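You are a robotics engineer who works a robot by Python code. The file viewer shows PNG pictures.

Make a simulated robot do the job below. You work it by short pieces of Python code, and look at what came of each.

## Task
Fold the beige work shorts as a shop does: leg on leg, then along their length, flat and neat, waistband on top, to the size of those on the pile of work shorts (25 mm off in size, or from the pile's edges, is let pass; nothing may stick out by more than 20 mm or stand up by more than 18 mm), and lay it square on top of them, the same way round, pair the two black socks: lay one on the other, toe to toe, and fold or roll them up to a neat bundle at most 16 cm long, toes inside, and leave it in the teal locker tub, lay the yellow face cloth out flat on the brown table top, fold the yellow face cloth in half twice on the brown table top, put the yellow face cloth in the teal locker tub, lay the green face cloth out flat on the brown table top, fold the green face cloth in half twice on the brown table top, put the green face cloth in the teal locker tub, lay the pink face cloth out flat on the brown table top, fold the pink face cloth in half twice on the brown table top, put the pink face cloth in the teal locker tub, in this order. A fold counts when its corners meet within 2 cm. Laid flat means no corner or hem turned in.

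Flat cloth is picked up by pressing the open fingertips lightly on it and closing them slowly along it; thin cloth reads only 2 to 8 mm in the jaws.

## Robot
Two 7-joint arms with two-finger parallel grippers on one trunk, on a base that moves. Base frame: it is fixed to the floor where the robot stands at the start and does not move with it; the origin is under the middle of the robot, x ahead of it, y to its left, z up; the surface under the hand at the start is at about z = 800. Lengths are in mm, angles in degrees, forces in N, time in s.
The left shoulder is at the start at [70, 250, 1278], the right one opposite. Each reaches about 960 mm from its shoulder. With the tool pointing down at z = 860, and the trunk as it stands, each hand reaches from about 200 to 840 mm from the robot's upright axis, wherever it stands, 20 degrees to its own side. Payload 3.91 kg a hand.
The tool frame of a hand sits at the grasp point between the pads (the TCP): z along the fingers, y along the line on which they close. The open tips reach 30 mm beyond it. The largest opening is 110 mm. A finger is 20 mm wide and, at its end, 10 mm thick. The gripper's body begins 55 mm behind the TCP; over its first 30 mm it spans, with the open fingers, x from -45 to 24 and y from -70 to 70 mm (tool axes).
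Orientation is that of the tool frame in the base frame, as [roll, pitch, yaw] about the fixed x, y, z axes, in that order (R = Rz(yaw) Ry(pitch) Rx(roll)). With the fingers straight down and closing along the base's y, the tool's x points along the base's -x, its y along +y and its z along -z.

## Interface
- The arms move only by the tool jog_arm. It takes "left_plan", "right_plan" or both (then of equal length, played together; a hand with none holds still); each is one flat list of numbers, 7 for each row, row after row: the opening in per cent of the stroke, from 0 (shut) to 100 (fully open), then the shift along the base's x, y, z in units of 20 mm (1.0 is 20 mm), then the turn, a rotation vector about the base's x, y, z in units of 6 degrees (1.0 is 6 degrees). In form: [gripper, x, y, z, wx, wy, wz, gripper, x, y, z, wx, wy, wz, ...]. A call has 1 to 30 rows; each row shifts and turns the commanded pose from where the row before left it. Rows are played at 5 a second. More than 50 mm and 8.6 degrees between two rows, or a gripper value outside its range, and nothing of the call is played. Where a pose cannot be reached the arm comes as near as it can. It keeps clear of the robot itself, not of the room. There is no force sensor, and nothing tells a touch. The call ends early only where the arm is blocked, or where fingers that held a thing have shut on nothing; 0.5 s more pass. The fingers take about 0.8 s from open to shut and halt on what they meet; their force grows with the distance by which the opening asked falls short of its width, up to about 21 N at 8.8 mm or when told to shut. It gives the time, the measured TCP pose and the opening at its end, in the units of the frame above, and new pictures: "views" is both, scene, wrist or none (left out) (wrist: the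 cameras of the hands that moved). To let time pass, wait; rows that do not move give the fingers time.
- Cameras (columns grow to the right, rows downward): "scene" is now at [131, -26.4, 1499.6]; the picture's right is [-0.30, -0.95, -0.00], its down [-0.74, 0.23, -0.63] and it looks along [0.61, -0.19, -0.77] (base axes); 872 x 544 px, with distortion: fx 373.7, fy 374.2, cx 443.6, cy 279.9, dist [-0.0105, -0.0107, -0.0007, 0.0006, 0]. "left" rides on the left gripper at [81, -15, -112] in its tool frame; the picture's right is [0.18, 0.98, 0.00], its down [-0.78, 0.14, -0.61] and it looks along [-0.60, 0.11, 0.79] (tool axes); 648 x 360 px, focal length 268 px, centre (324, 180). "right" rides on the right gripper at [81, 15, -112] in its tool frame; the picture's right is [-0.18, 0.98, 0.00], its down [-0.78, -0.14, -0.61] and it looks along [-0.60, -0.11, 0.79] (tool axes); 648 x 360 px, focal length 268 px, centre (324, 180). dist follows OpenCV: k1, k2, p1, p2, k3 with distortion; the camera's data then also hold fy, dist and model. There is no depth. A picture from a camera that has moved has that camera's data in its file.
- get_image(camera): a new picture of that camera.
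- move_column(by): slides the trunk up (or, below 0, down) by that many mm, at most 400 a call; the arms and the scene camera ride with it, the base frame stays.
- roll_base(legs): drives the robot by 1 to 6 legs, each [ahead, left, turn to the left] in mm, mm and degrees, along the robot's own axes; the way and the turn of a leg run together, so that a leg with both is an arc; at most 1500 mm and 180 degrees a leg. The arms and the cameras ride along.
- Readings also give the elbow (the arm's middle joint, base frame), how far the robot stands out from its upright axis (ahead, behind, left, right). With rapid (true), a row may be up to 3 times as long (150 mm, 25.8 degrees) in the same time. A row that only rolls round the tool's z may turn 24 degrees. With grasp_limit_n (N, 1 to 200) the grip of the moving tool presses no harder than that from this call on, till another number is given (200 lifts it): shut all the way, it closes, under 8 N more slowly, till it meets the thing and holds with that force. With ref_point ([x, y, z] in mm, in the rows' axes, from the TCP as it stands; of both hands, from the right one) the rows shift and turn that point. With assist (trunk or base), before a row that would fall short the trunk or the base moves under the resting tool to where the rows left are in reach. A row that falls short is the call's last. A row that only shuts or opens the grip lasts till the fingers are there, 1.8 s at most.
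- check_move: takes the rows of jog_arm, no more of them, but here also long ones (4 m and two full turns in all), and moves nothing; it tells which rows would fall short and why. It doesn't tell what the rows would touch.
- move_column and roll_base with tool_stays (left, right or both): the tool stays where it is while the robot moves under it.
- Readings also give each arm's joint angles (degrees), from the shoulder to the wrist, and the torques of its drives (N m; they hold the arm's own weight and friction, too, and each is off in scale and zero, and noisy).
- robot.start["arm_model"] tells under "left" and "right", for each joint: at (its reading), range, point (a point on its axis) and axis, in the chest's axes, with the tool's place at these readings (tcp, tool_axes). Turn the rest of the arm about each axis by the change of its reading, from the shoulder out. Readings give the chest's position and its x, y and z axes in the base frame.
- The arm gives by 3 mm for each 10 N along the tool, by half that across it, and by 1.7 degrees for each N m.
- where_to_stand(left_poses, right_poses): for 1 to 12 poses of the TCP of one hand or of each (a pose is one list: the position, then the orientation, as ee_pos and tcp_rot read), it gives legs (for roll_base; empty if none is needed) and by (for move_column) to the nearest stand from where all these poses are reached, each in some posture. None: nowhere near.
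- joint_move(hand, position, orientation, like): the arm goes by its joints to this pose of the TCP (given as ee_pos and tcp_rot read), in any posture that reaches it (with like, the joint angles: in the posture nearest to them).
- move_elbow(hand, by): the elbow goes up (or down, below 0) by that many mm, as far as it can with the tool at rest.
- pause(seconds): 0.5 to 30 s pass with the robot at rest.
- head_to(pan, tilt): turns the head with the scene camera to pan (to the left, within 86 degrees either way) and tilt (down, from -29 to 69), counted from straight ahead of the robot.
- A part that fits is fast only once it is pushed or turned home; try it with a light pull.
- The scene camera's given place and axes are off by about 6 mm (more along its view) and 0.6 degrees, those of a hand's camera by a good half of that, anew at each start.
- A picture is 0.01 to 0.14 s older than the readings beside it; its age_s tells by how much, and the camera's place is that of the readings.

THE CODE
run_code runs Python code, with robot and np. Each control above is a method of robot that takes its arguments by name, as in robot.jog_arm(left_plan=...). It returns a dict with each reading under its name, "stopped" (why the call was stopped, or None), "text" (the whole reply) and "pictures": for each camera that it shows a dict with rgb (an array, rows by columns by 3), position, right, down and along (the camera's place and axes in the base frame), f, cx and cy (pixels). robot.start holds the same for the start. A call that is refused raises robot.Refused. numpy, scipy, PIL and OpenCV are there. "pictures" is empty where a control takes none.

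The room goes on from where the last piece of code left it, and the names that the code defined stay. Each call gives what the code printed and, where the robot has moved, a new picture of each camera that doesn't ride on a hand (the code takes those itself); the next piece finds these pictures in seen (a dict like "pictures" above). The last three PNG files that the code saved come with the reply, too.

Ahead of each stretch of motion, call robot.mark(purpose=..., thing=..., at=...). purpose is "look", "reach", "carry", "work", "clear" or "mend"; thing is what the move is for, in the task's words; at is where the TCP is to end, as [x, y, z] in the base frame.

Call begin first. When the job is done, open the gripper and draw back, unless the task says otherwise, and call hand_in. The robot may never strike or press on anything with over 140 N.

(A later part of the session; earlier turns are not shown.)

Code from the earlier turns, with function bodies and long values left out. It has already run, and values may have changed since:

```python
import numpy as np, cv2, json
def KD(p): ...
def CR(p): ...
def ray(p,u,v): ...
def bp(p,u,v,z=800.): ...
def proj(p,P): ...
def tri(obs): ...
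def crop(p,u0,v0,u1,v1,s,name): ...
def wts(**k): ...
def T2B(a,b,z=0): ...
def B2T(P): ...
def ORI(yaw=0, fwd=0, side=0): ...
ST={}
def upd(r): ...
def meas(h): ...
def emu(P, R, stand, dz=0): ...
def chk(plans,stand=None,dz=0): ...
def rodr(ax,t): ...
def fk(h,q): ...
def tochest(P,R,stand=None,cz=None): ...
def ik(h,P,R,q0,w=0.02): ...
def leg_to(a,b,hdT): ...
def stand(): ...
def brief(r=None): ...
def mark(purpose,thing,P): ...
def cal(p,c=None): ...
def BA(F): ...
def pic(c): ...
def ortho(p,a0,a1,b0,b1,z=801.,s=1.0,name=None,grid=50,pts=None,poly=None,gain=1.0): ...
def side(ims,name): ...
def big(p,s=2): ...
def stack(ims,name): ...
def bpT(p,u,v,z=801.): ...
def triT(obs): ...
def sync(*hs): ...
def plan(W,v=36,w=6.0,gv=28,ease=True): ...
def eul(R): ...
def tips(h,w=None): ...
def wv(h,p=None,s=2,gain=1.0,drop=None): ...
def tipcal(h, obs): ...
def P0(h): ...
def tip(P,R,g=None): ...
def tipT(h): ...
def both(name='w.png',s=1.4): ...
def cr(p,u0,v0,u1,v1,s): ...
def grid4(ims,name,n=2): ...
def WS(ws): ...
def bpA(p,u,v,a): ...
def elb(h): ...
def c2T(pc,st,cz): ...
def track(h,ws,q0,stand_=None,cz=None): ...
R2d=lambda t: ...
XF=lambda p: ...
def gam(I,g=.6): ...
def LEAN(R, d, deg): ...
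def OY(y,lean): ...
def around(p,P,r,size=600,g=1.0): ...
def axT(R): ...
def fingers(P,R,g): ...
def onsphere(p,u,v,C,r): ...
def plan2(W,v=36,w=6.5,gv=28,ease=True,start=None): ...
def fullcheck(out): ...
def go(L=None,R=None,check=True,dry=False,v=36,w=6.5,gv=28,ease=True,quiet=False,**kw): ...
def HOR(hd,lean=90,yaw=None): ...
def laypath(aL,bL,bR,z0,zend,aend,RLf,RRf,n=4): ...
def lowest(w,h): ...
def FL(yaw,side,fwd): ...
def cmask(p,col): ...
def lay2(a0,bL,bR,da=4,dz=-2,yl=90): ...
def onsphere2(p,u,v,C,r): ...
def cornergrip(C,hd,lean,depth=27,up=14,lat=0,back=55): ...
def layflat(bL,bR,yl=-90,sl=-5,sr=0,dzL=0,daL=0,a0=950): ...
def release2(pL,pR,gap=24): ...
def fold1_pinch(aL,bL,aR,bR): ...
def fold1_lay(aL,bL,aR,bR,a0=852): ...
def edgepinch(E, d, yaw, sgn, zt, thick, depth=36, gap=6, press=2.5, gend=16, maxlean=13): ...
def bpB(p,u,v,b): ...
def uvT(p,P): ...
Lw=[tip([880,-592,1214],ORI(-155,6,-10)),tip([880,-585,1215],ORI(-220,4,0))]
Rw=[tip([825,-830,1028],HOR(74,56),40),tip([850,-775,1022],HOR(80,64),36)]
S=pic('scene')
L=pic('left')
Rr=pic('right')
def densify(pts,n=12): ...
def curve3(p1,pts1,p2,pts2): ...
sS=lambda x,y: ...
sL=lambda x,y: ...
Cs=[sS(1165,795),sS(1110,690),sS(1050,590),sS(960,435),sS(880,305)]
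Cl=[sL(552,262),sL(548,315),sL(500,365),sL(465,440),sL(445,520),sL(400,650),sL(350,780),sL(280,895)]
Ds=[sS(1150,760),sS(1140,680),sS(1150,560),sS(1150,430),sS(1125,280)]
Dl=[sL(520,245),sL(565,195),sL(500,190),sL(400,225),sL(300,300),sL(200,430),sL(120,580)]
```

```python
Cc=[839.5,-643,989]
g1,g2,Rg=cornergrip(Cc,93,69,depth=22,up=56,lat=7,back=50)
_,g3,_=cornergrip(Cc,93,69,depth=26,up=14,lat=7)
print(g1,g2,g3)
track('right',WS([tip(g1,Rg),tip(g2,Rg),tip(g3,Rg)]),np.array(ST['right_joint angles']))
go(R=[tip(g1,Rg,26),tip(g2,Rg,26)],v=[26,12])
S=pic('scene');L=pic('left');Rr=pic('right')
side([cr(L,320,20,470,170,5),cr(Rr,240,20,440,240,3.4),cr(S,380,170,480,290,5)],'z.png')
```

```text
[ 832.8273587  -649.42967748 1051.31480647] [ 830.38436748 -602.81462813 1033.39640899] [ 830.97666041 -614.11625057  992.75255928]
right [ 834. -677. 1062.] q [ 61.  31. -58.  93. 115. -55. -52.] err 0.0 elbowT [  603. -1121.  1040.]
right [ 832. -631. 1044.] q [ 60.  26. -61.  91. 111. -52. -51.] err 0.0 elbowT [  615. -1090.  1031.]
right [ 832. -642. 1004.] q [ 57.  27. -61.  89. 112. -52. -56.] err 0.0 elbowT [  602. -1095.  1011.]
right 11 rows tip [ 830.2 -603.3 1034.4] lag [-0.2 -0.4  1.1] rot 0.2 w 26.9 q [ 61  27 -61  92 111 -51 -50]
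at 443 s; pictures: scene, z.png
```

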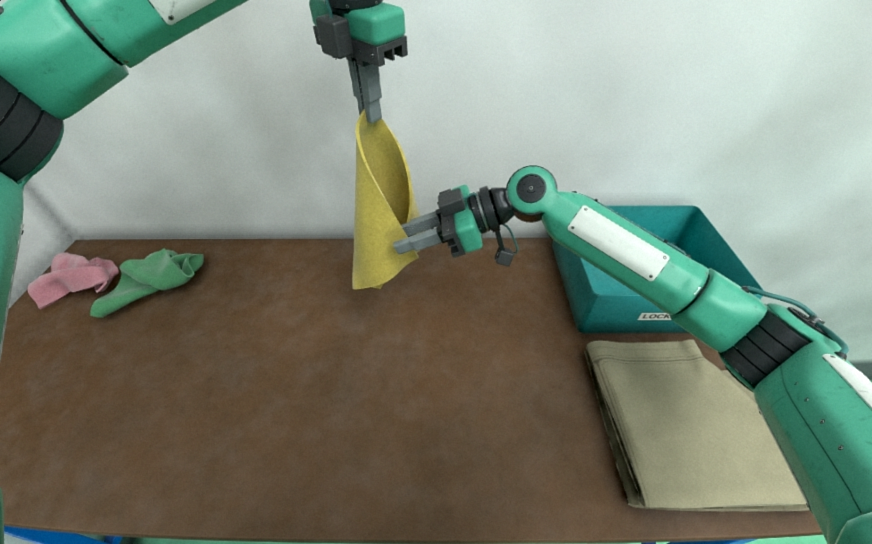

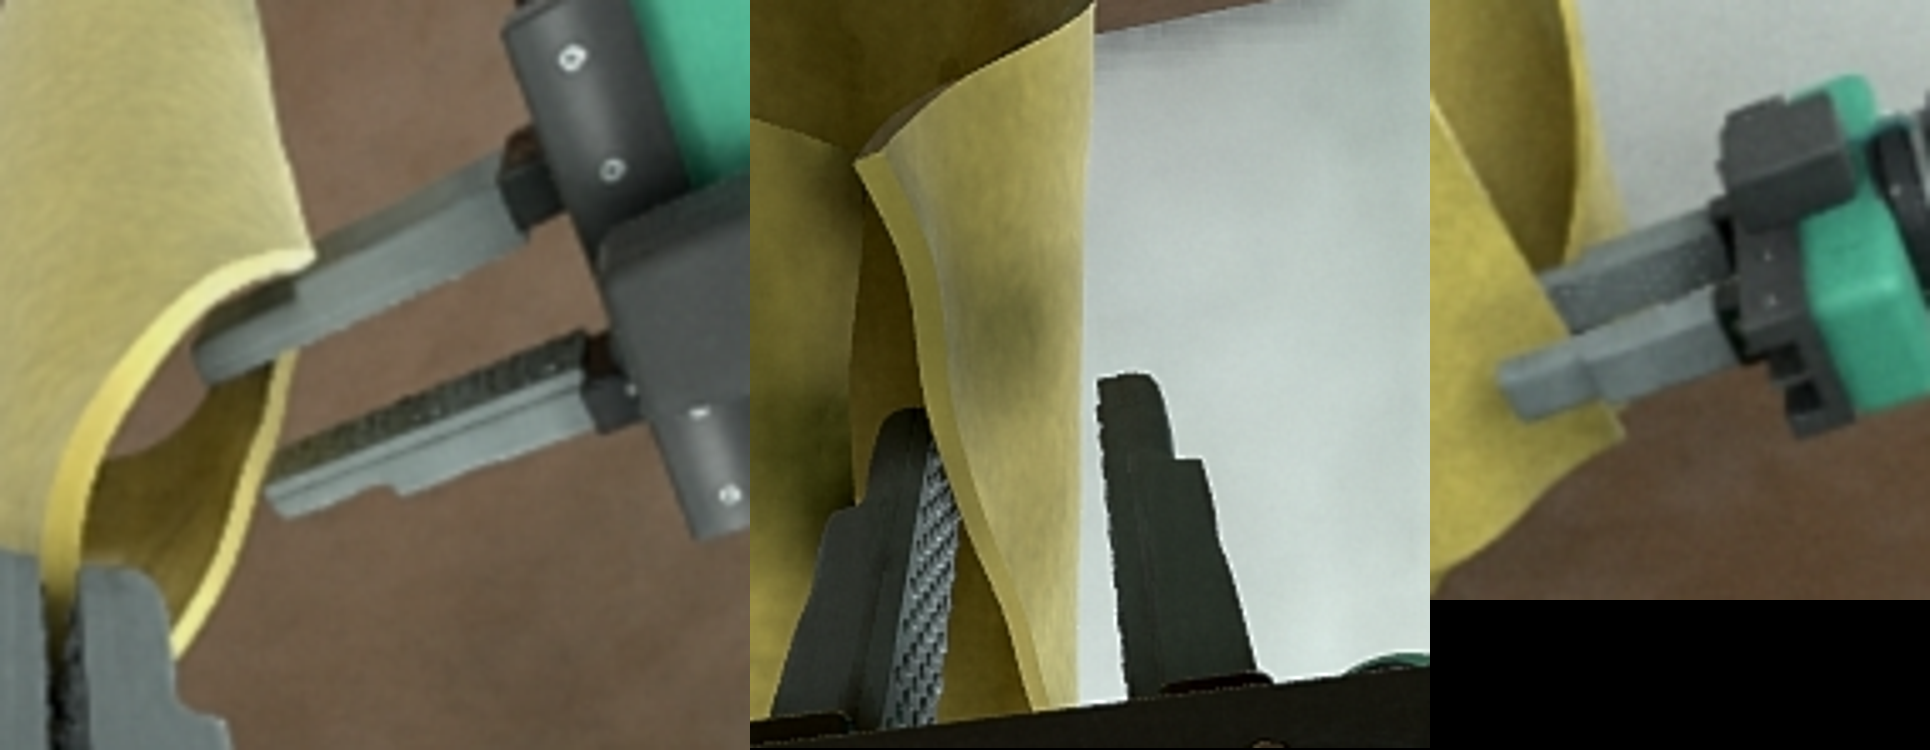

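```python
go(R=[tip(g3+[3,1,0],Rg,26)],v=10)
S=pic('scene');L=pic('left');Rr=pic('right')
side([cr(L,320,20,470,170,5),cr(Rr,240,20,440,240,3.4),cr(S,380,190,480,310,5)],'z.png')
```

```text
right 6 rows tip [ 833.7 -613.7  993.5] lag [-0.3 -0.5  0.8] rot 0.1 w 26.9 q [ 57  27 -61  90 111 -52 -55]
at 445 s; pictures: scene, z.png
```

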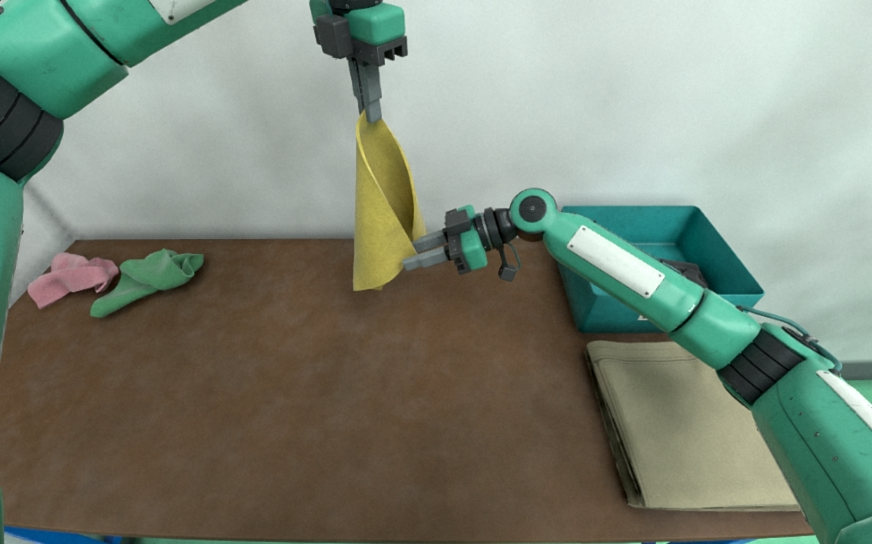

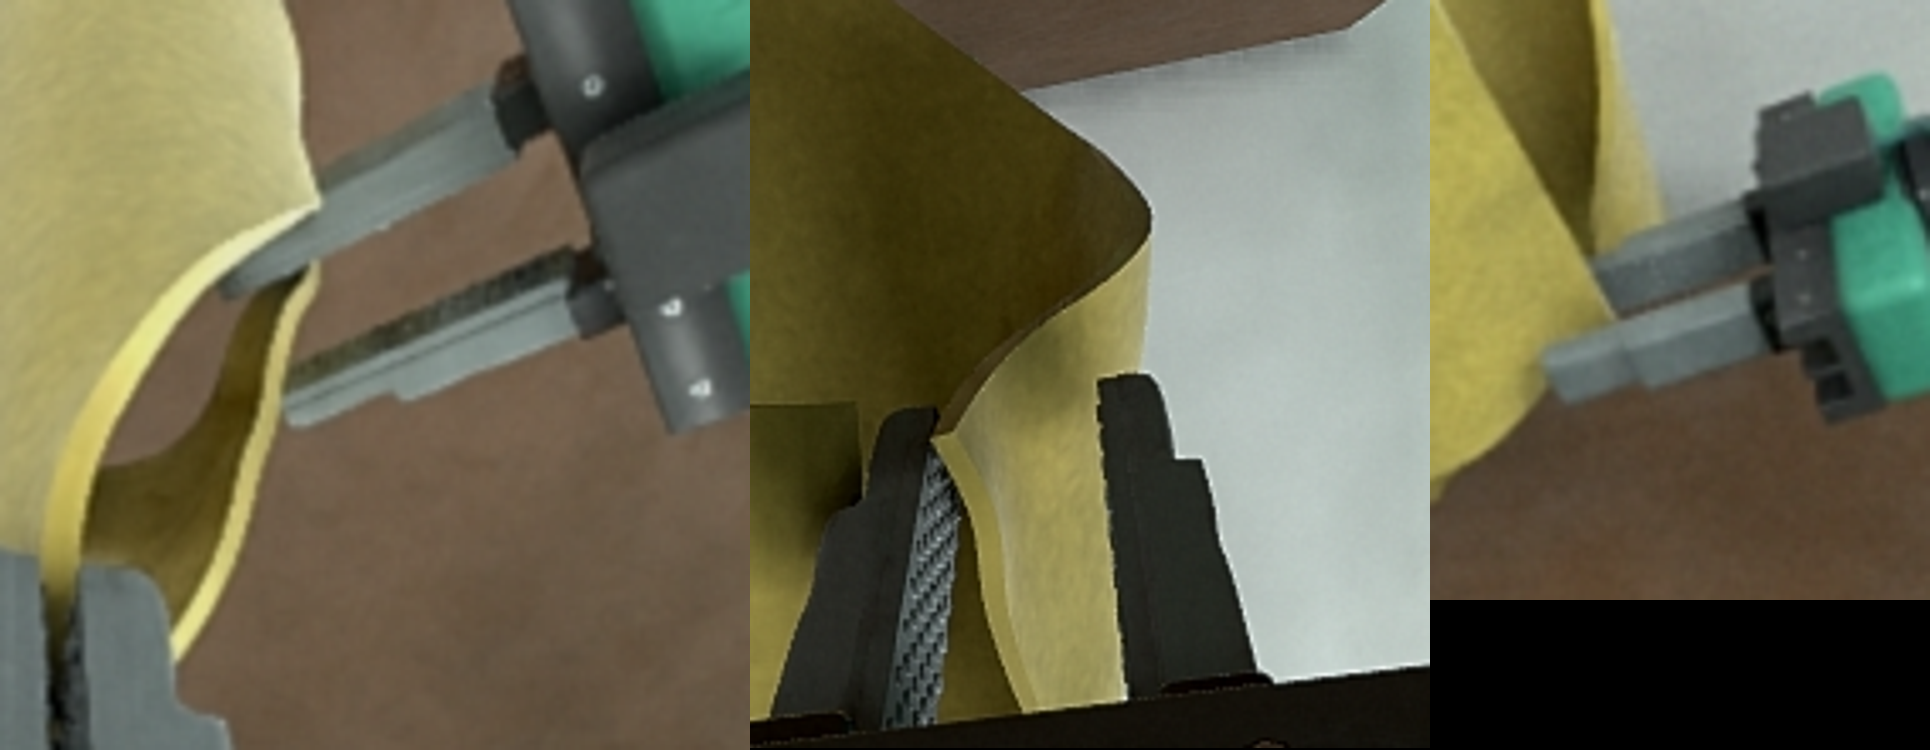

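```python
go(R=[tip(g3+[7,6,-1],Rg,13),(None,None,0)],gv=10,ease=False)
Lw=[tip([910,-575,1165],ORI(-155,8,-3)),tip([950,-560,1094],FL(-90,-6,15))]
Rw=[tip([885,-730,1022],LEAN(ORI(92,0),(np.cos(np.radians(80)),np.sin(np.radians(80))),38)),tip([950,-798,1092],FL(90,2,15))]
if ST['right_gripper_width']>1.5:
    mark('work','yellow face cloth',T2B(*Rw[-1][0]))
    go(L=Lw,R=Rw)
S=pic('scene');L=pic('left');Rr=pic('right')
side([cr(S,300,100,580,320,4)],'z.png')
```

```text
right 3 rows tip [ 837.8 -607.8  992.4] lag [-0.1  0.3  0.7] rot 0.1 w 3.1 q [ 57  26 -61  89 111 -52 -55]
left 22 rows tip [ 950.5 -558.6 1093.9] lag [ 0.6  1.6 -0.1] rot 0.4 w 2.7 q [100  29 -90  81  90 -82 -38]
right 22 rows tip [ 950.1 -797.7 1092.9] lag [0.  0.3 0.8] rot 0.2 w 3.1 q [ 95  26 -83  80  82 -90 -37]
at 452 s; pictures: scene, z.png
```

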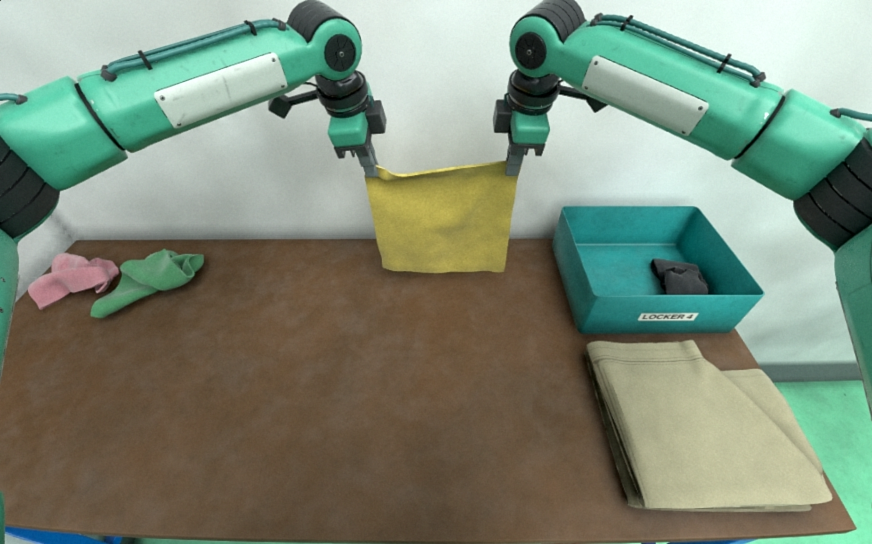

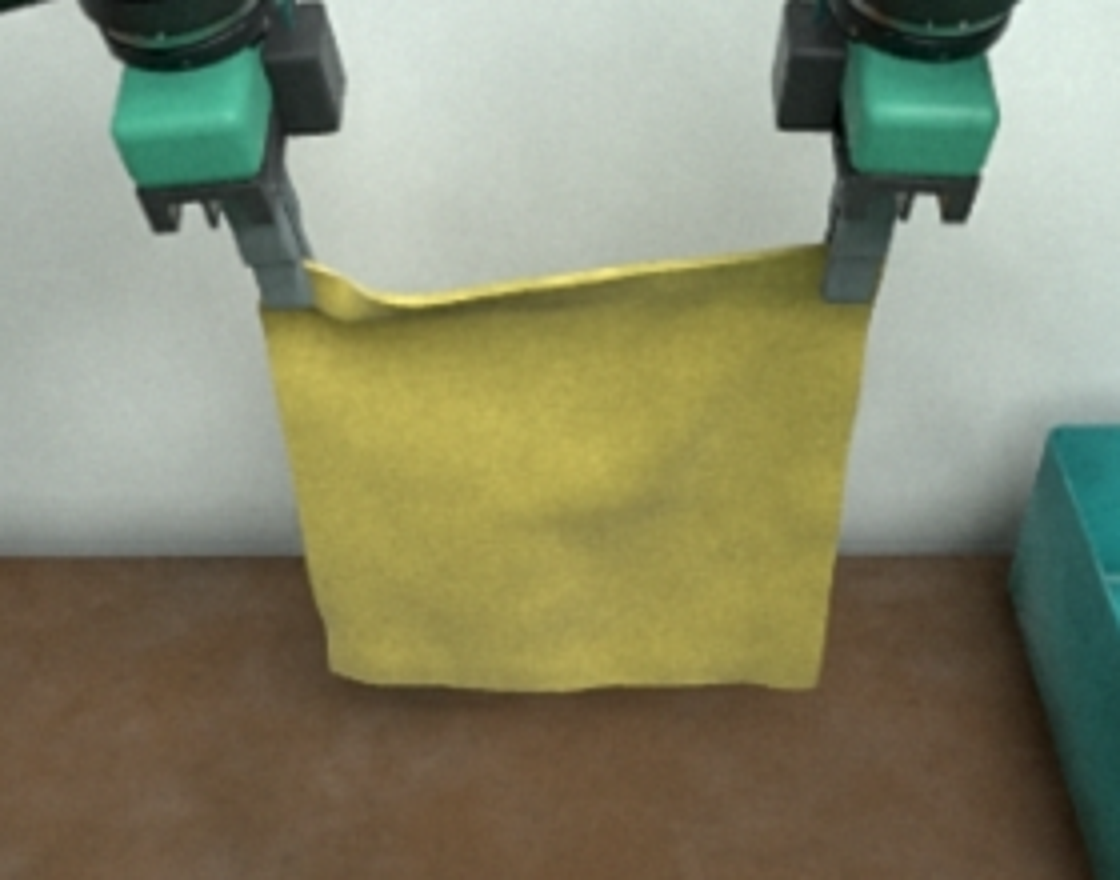

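```python
Lw,Rw=layflat(-560,-799,sl=-18,sr=2,dzL=2,daL=4,a0=952)
print(lowest(Lw[-1],'left'))
mark('work','yellow face cloth',T2B(*Rw[-1][0]))
go(L=Lw,R=Rw,v=26)
Lw,Rw=release2([696,-560,814],[700,-799,812])
mark('clear','yellow face cloth',T2B(*Rw[2][0]))
go(L=Lw,R=Rw,v=[8,16,30],w=7.5,gv=12)
S=pic('scene');L=pic('left');Rr=pic('right')
o=ortho(S,620,980,-860,-500,804,2.5,'o.png',grid=20)
both()
```

```text
{'body': np.float64(820.4), 'tip': np.float64(803.2), 'cam': np.float64(854.9)}
left 19 rows tip [ 696.1 -558.1  813.9] lag [0.3 2.1 0.1] rot 0.6 w 2.7 q [  56   51 -101  132   -1  -62    8]
right 19 rows tip [ 699.5 -798.9  813.1] lag [-0.5  0.1  1.2] rot 0.2 w 3.1 q [  63   39 -108  130    5  -87   13]
left 10 rows tip [ 689.1 -541.5  888.1] lag [ 1.2  2.5 -0.9] rot 0.2 w 40.6 q [ 69  45 -94 137  34 -87   4]
right 10 rows tip [ 692.7 -814.8  887.6] lag [0.7 0.2 0.6] rot 0.2 w 40.2 q [ 73  44 -98 136  35 -86   6]
at 460 s; pictures: scene, o.png, w.png
```

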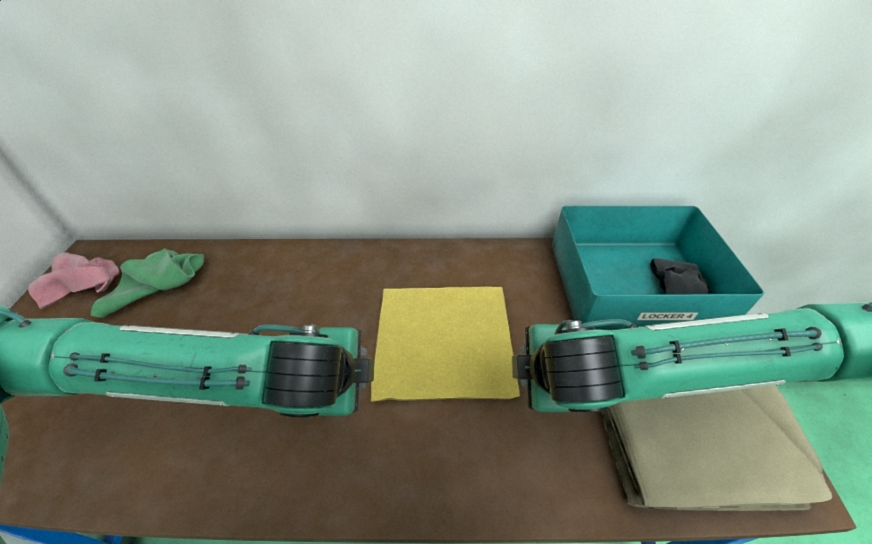

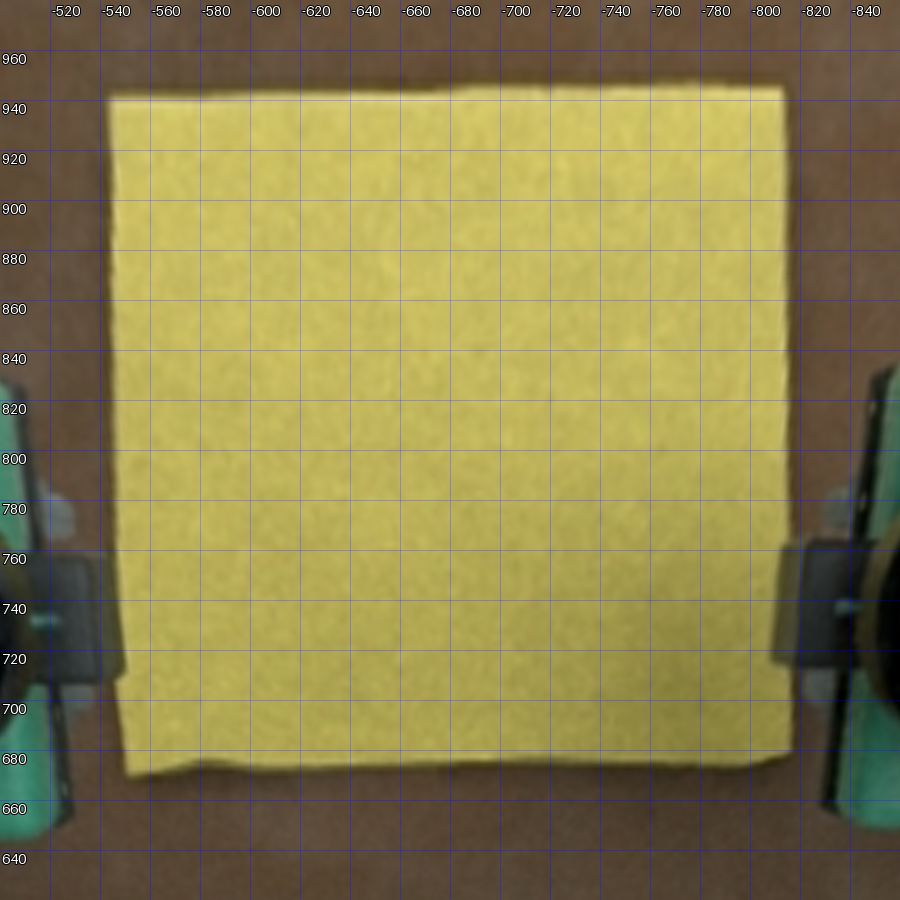

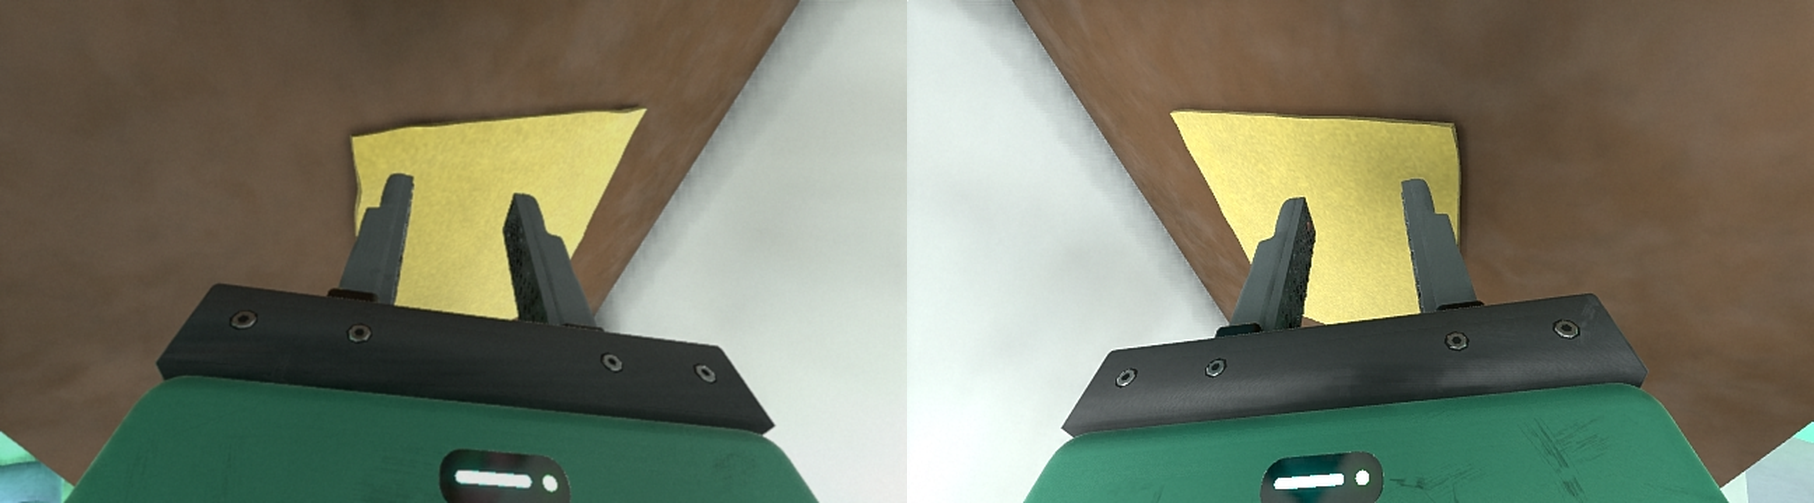

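```python
mark('reach','yellow face cloth',T2B(812,-792,870))
go(L=[tip([772,-562,875],ORI(-90,10),58),tip([810.5,-569,845],ORI(-90,0),60)],R=[tip([778,-797,875],ORI(90,10),58),tip([812,-792,845],ORI(90,0),60)],v=26)
S=pic('scene');L=pic('left');Rr=pic('right')
side([ortho(L,650,970,-660,-510,805,2.8,grid=20),ortho(Rr,650,970,-860,-710,803,2.8,grid=20)],'o.png')
```

```text
left 8 rows tip [ 811.2 -567.3  845. ] lag [0.7 1.8 0. ] rot 0.2 w 58.9 q [ 73  31 -87  96  75 -86 -25]
right 8 rows tip [ 812.  -792.   845.1] lag [0.  0.1 0.1] rot 0.2 w 58.9 q [ 76  30 -91  95  77 -83 -25]
at 462 s; pictures: scene, o.png
```

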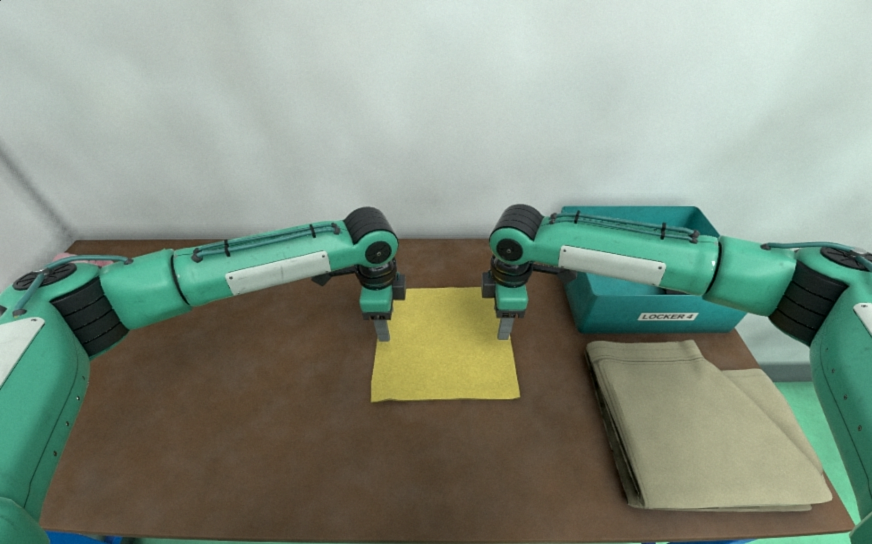

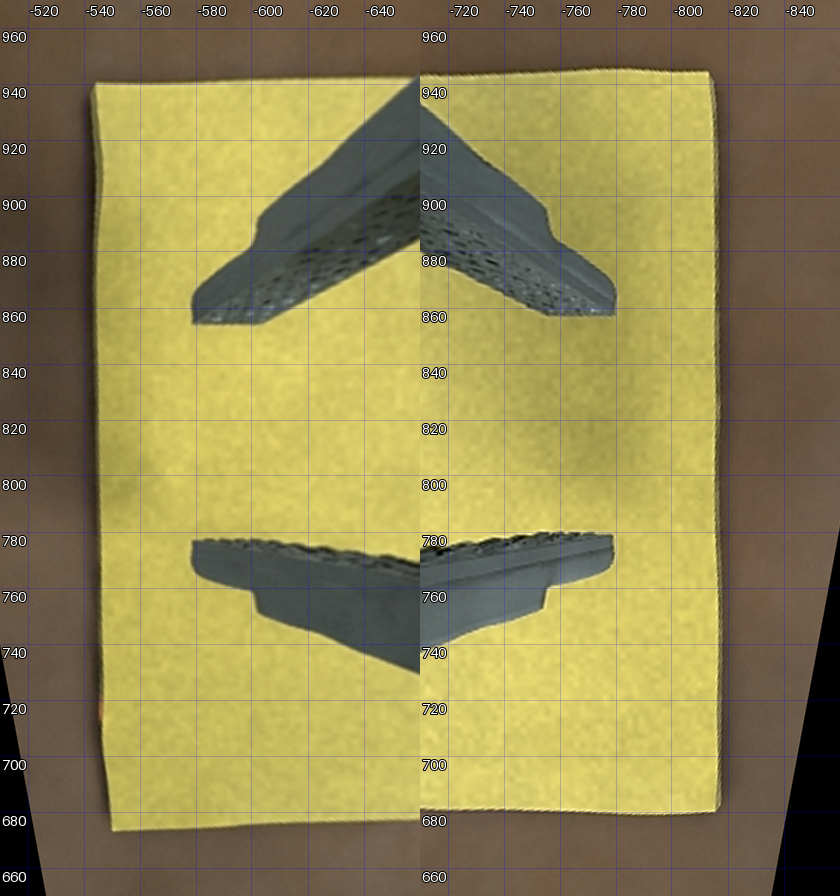

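```python
fold1_pinch(811,-569,813.3,-793)
S=pic('scene');L=pic('left');Rr=pic('right')
side([ortho(L,650,970,-660,-510,805,2.8,grid=20),ortho(Rr,650,970,-860,-710,803,2.8,grid=20)],'o.png')
```

```text
left 6 rows tip [ 811.7 -567.1  803.7] lag [0.7 1.9 2.2] rot 0.1 w 58.9 q [ 70  30 -89  93  72 -82 -25]
right 6 rows tip [ 813.5 -792.6  801.3] lag [0.1 0.5 2.3] rot 0.3 w 58.9 q [ 73  29 -94  92  74 -79 -26]
left 9 rows tip [ 811.9 -567.6  803.6] lag [1.1 1.6 2.1] rot 0.4 w 5.5 q [ 70  30 -89  93  73 -82 -26]
right 9 rows tip [ 813.1 -792.8  801.3] lag [-0.3  0.2  2.3] rot 0.3 w 7.4 q [ 73  29 -93  92  74 -79 -26]
at 472 s; pictures: scene, o.png
```

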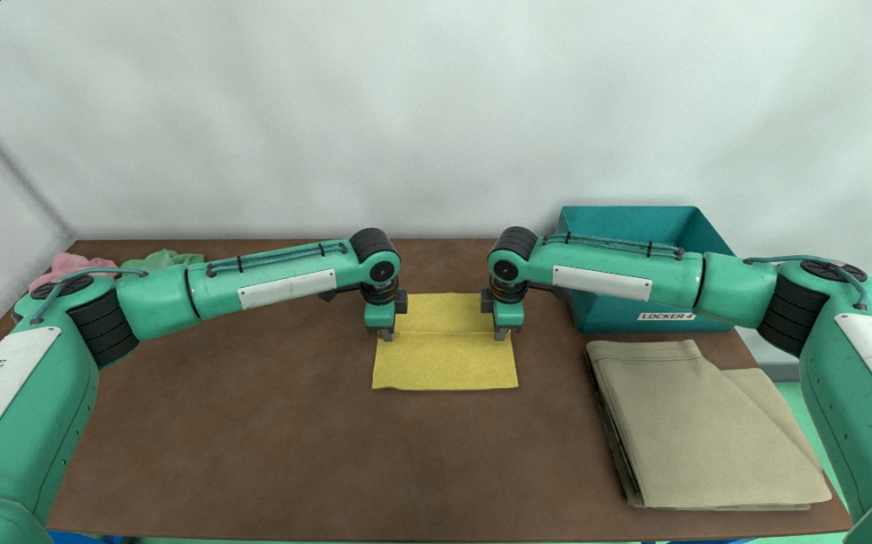

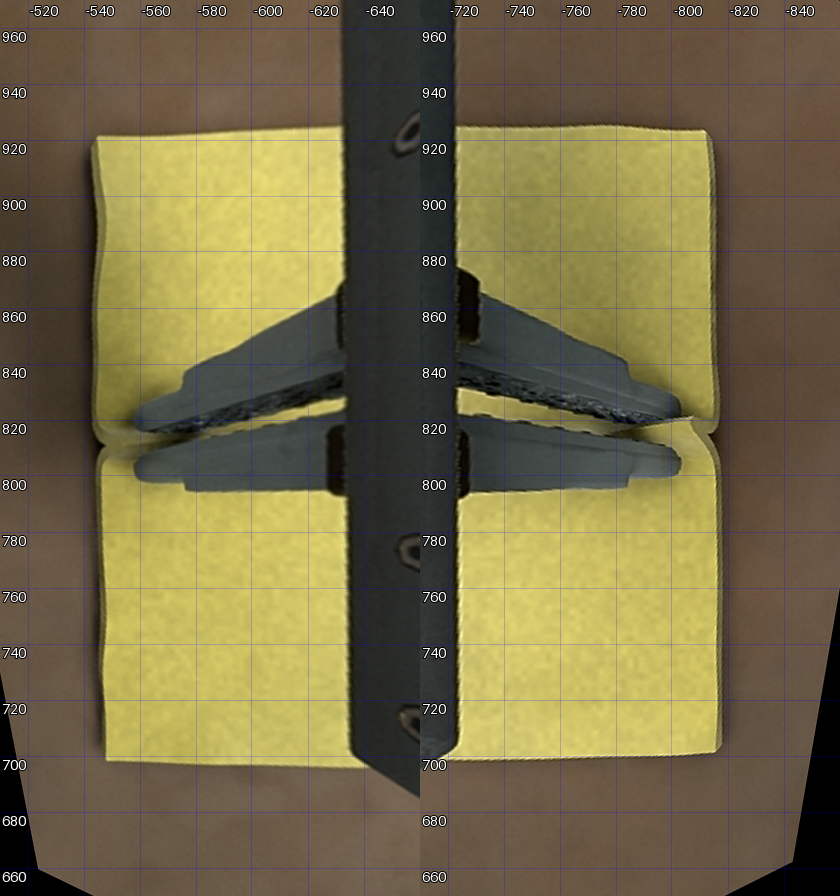

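```python
fold1_lay(811,-569,813.3,-793,a0=856)
S=pic('scene');L=pic('left');Rr=pic('right')
side([cr(Rr,200,60,350,170,6),cr(L,310,60,460,170,6)],'z.png')
```

```text
left 21 rows tip [ 727.1 -566.9  813.5] lag [ 1.1  2.3 -0.5] rot 0.4 w 4.3 q [  61   38 -102  126    8  -87    9]
right 21 rows tip [ 730.6 -793.6  812.3] lag [ 0.7 -0.2  0.4] rot 0.2 w 4.3 q [  65   37 -106  126   10  -85   12]
at 476 s; pictures: scene, z.png
```

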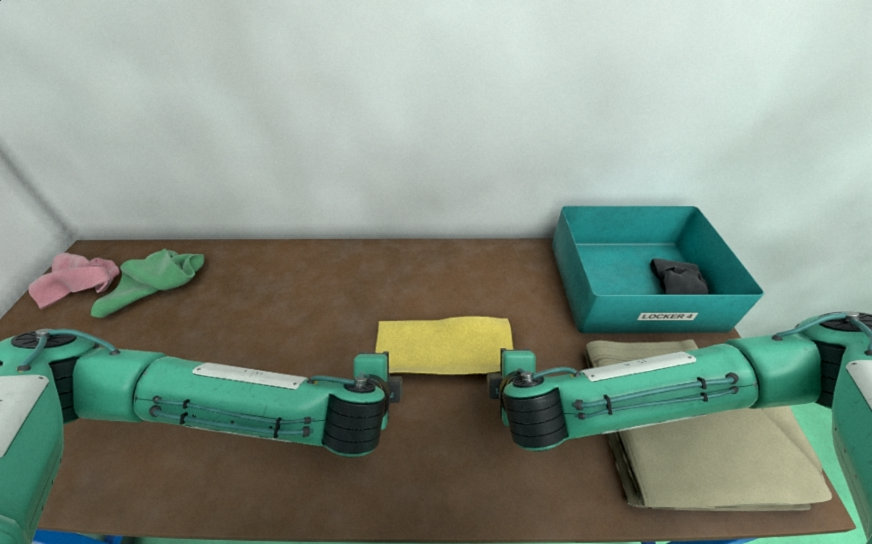

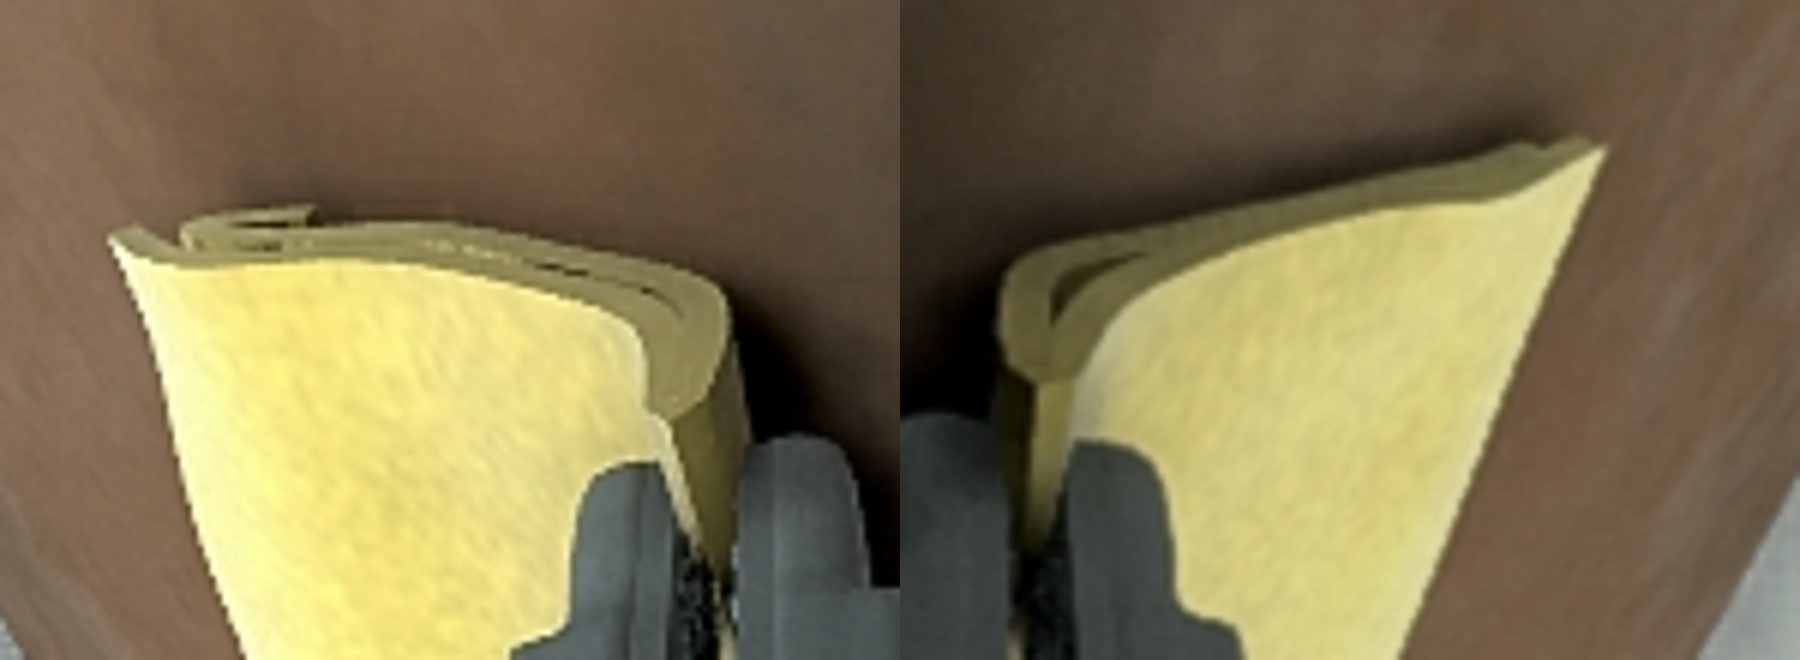

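```python
mark('mend','yellow face cloth',T2B(850,-793,960))
go(L=[tip([790,-569,880],FL(-90,0,44)),tip([872,-569,940],FL(-90,0,44))],R=[tip([794,-793.5,878],FL(90,0,44)),tip([876,-793.5,938],FL(90,0,44))],v=24)
upd(robot.pause(seconds=0.8))
S=pic('scene');L=pic('left');Rr=pic('right')
side([cr(Rr,280,20,460,180,5),cr(L,200,20,380,180,5)],'z.png')
side([cr(S,350,240,540,340,8)],'z2.png')
```

```text
left 10 rows tip [ 873.7 -567.   939.1] lag [ 1.8  2.1 -0.9] rot 0.3 w 4.3 q [ 77  36 -91 114  33 -79  -6]
right 10 rows tip [ 876.7 -794.1  938.7] lag [ 0.6 -0.6  0.6] rot 0.2 w 4.3 q [ 81  36 -95 113  34 -77  -4]
at 480 s; pictures: scene, z.png, z2.png
```

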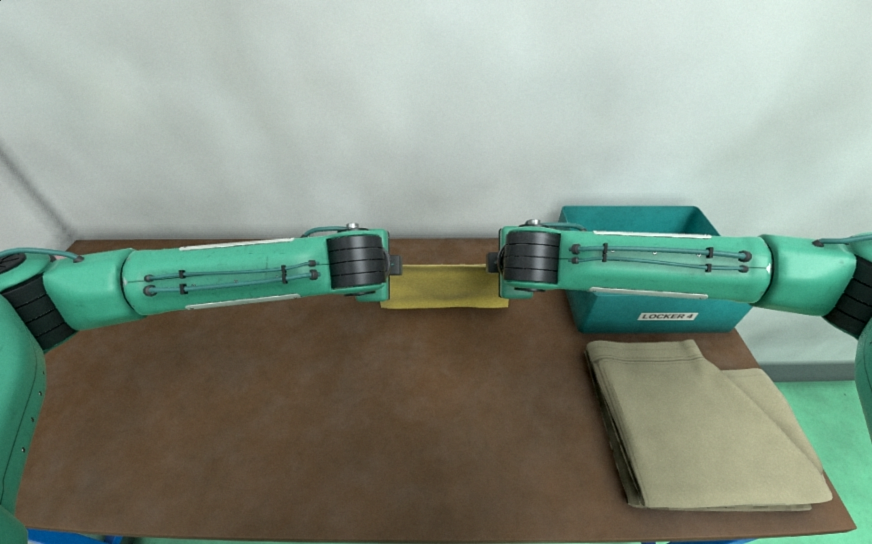

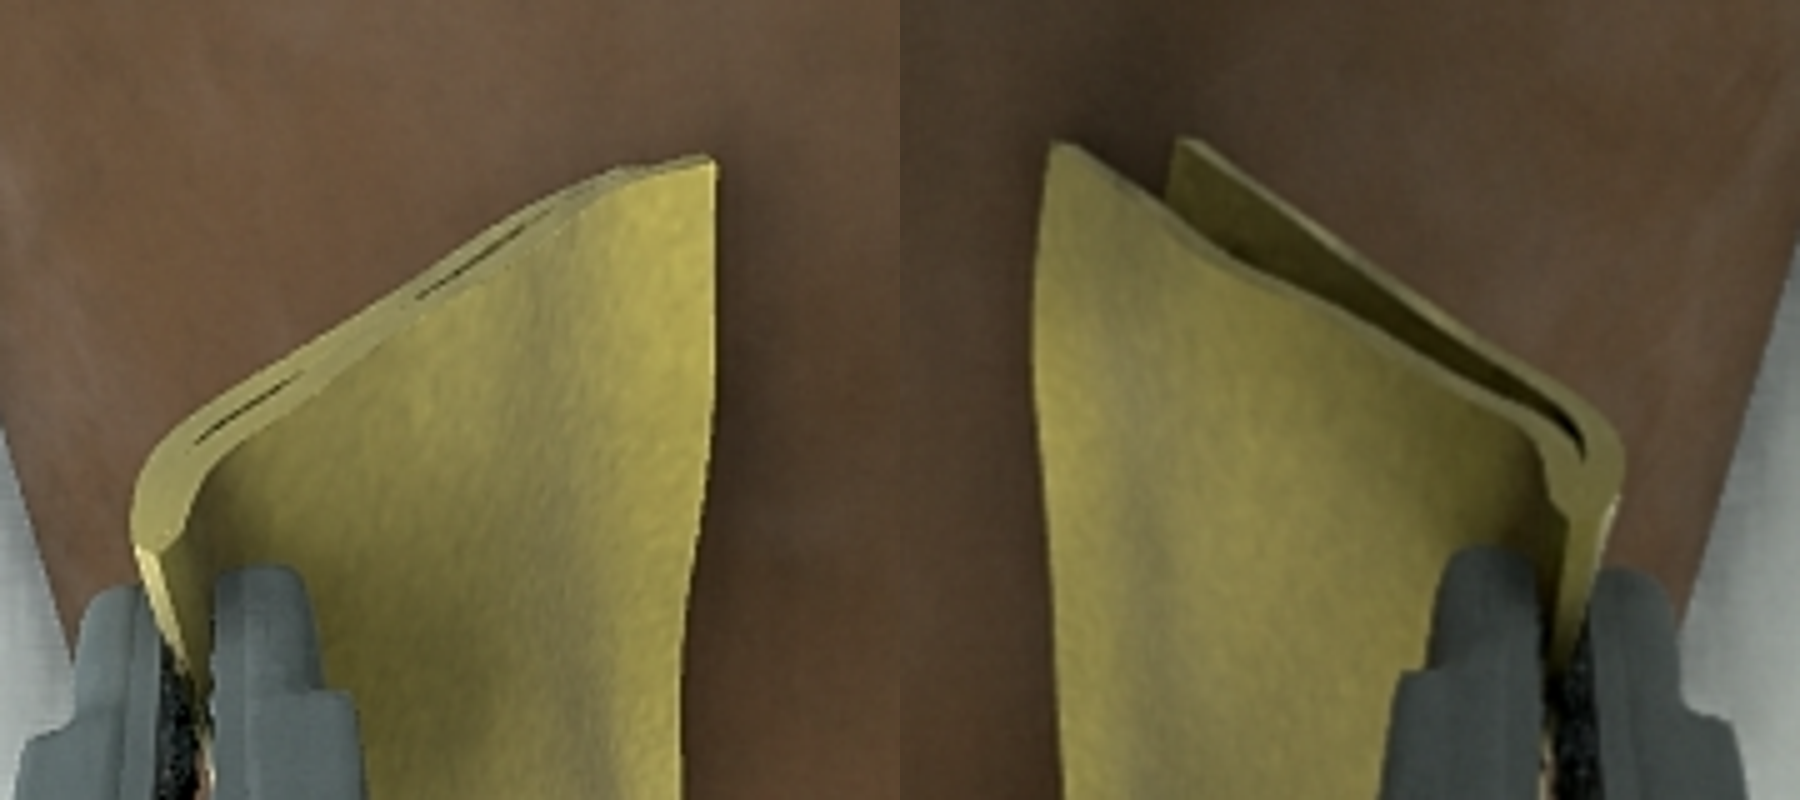

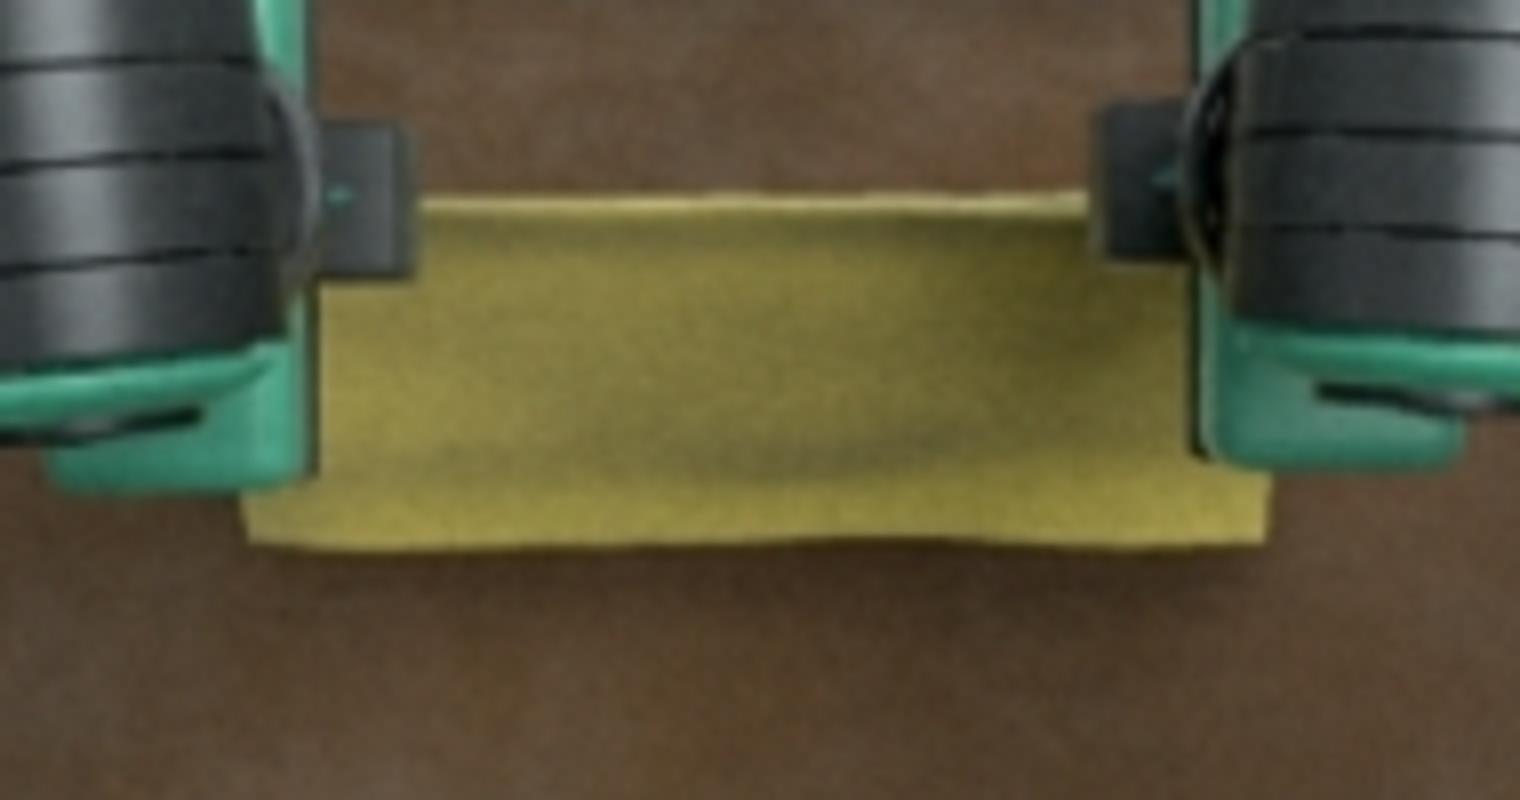

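```python
print(triT([(Rr,422,52),(S,508.2,307.5)]),triT([(L,200+(1055-900)/5,20+145/5),(S,381,307.5)]),tipT('left'),tipT('right'))
```

```text
(array([ 875.4, -816. ,  817.9]), array([2.3, 2.3])) (array([ 877.1, -547.5,  816.6]), array([1.3, 1.3])) [ 873.4 -567.1  938.9] [ 876.9 -793.8  937.8]
at 480 s; pictures: none, as the robot has not moved
```

```python
def lay3(a0,bL,bR,da=4,dz=-2):
    pts=[(a0-18,926,44),(a0-52,916,44),(a0-88,899,45),(a0-122,868,45),(a0-146,834,45),(a0-158,814,45)]
    return [tip([a,bL,z],FL(-90,0,f)) for a,z,f in pts],[tip([a+da,bR,z+dz],FL(90,0,f)) for a,z,f in pts]
Lw,Rw=lay3(872,-569,-793.5)
mark('work','yellow face cloth',T2B(*Rw[-1][0]))
go(L=Lw,R=Rw,v=20)
S=pic('scene');L=pic('left');Rr=pic('right')
side([cr(Rr,200,60,350,170,6),cr(L,310,60,460,170,6)],'z.png')
side([cr(S,350,290,540,400,8)],'z2.png')
```

```text
left 13 rows tip [ 715.3 -567.6  813.6] lag [ 1.5  1.4 -0.3] rot 0.3 w 4.3 q [  61   37 -104  128    8  -88   11]
right 13 rows tip [ 718.6 -793.3  812.1] lag [0.5 0.3 0.1] rot 0.3 w 4.3 q [  64   36 -107  127    9  -88   13]
at 483 s; pictures: scene, z.png, z2.png
```

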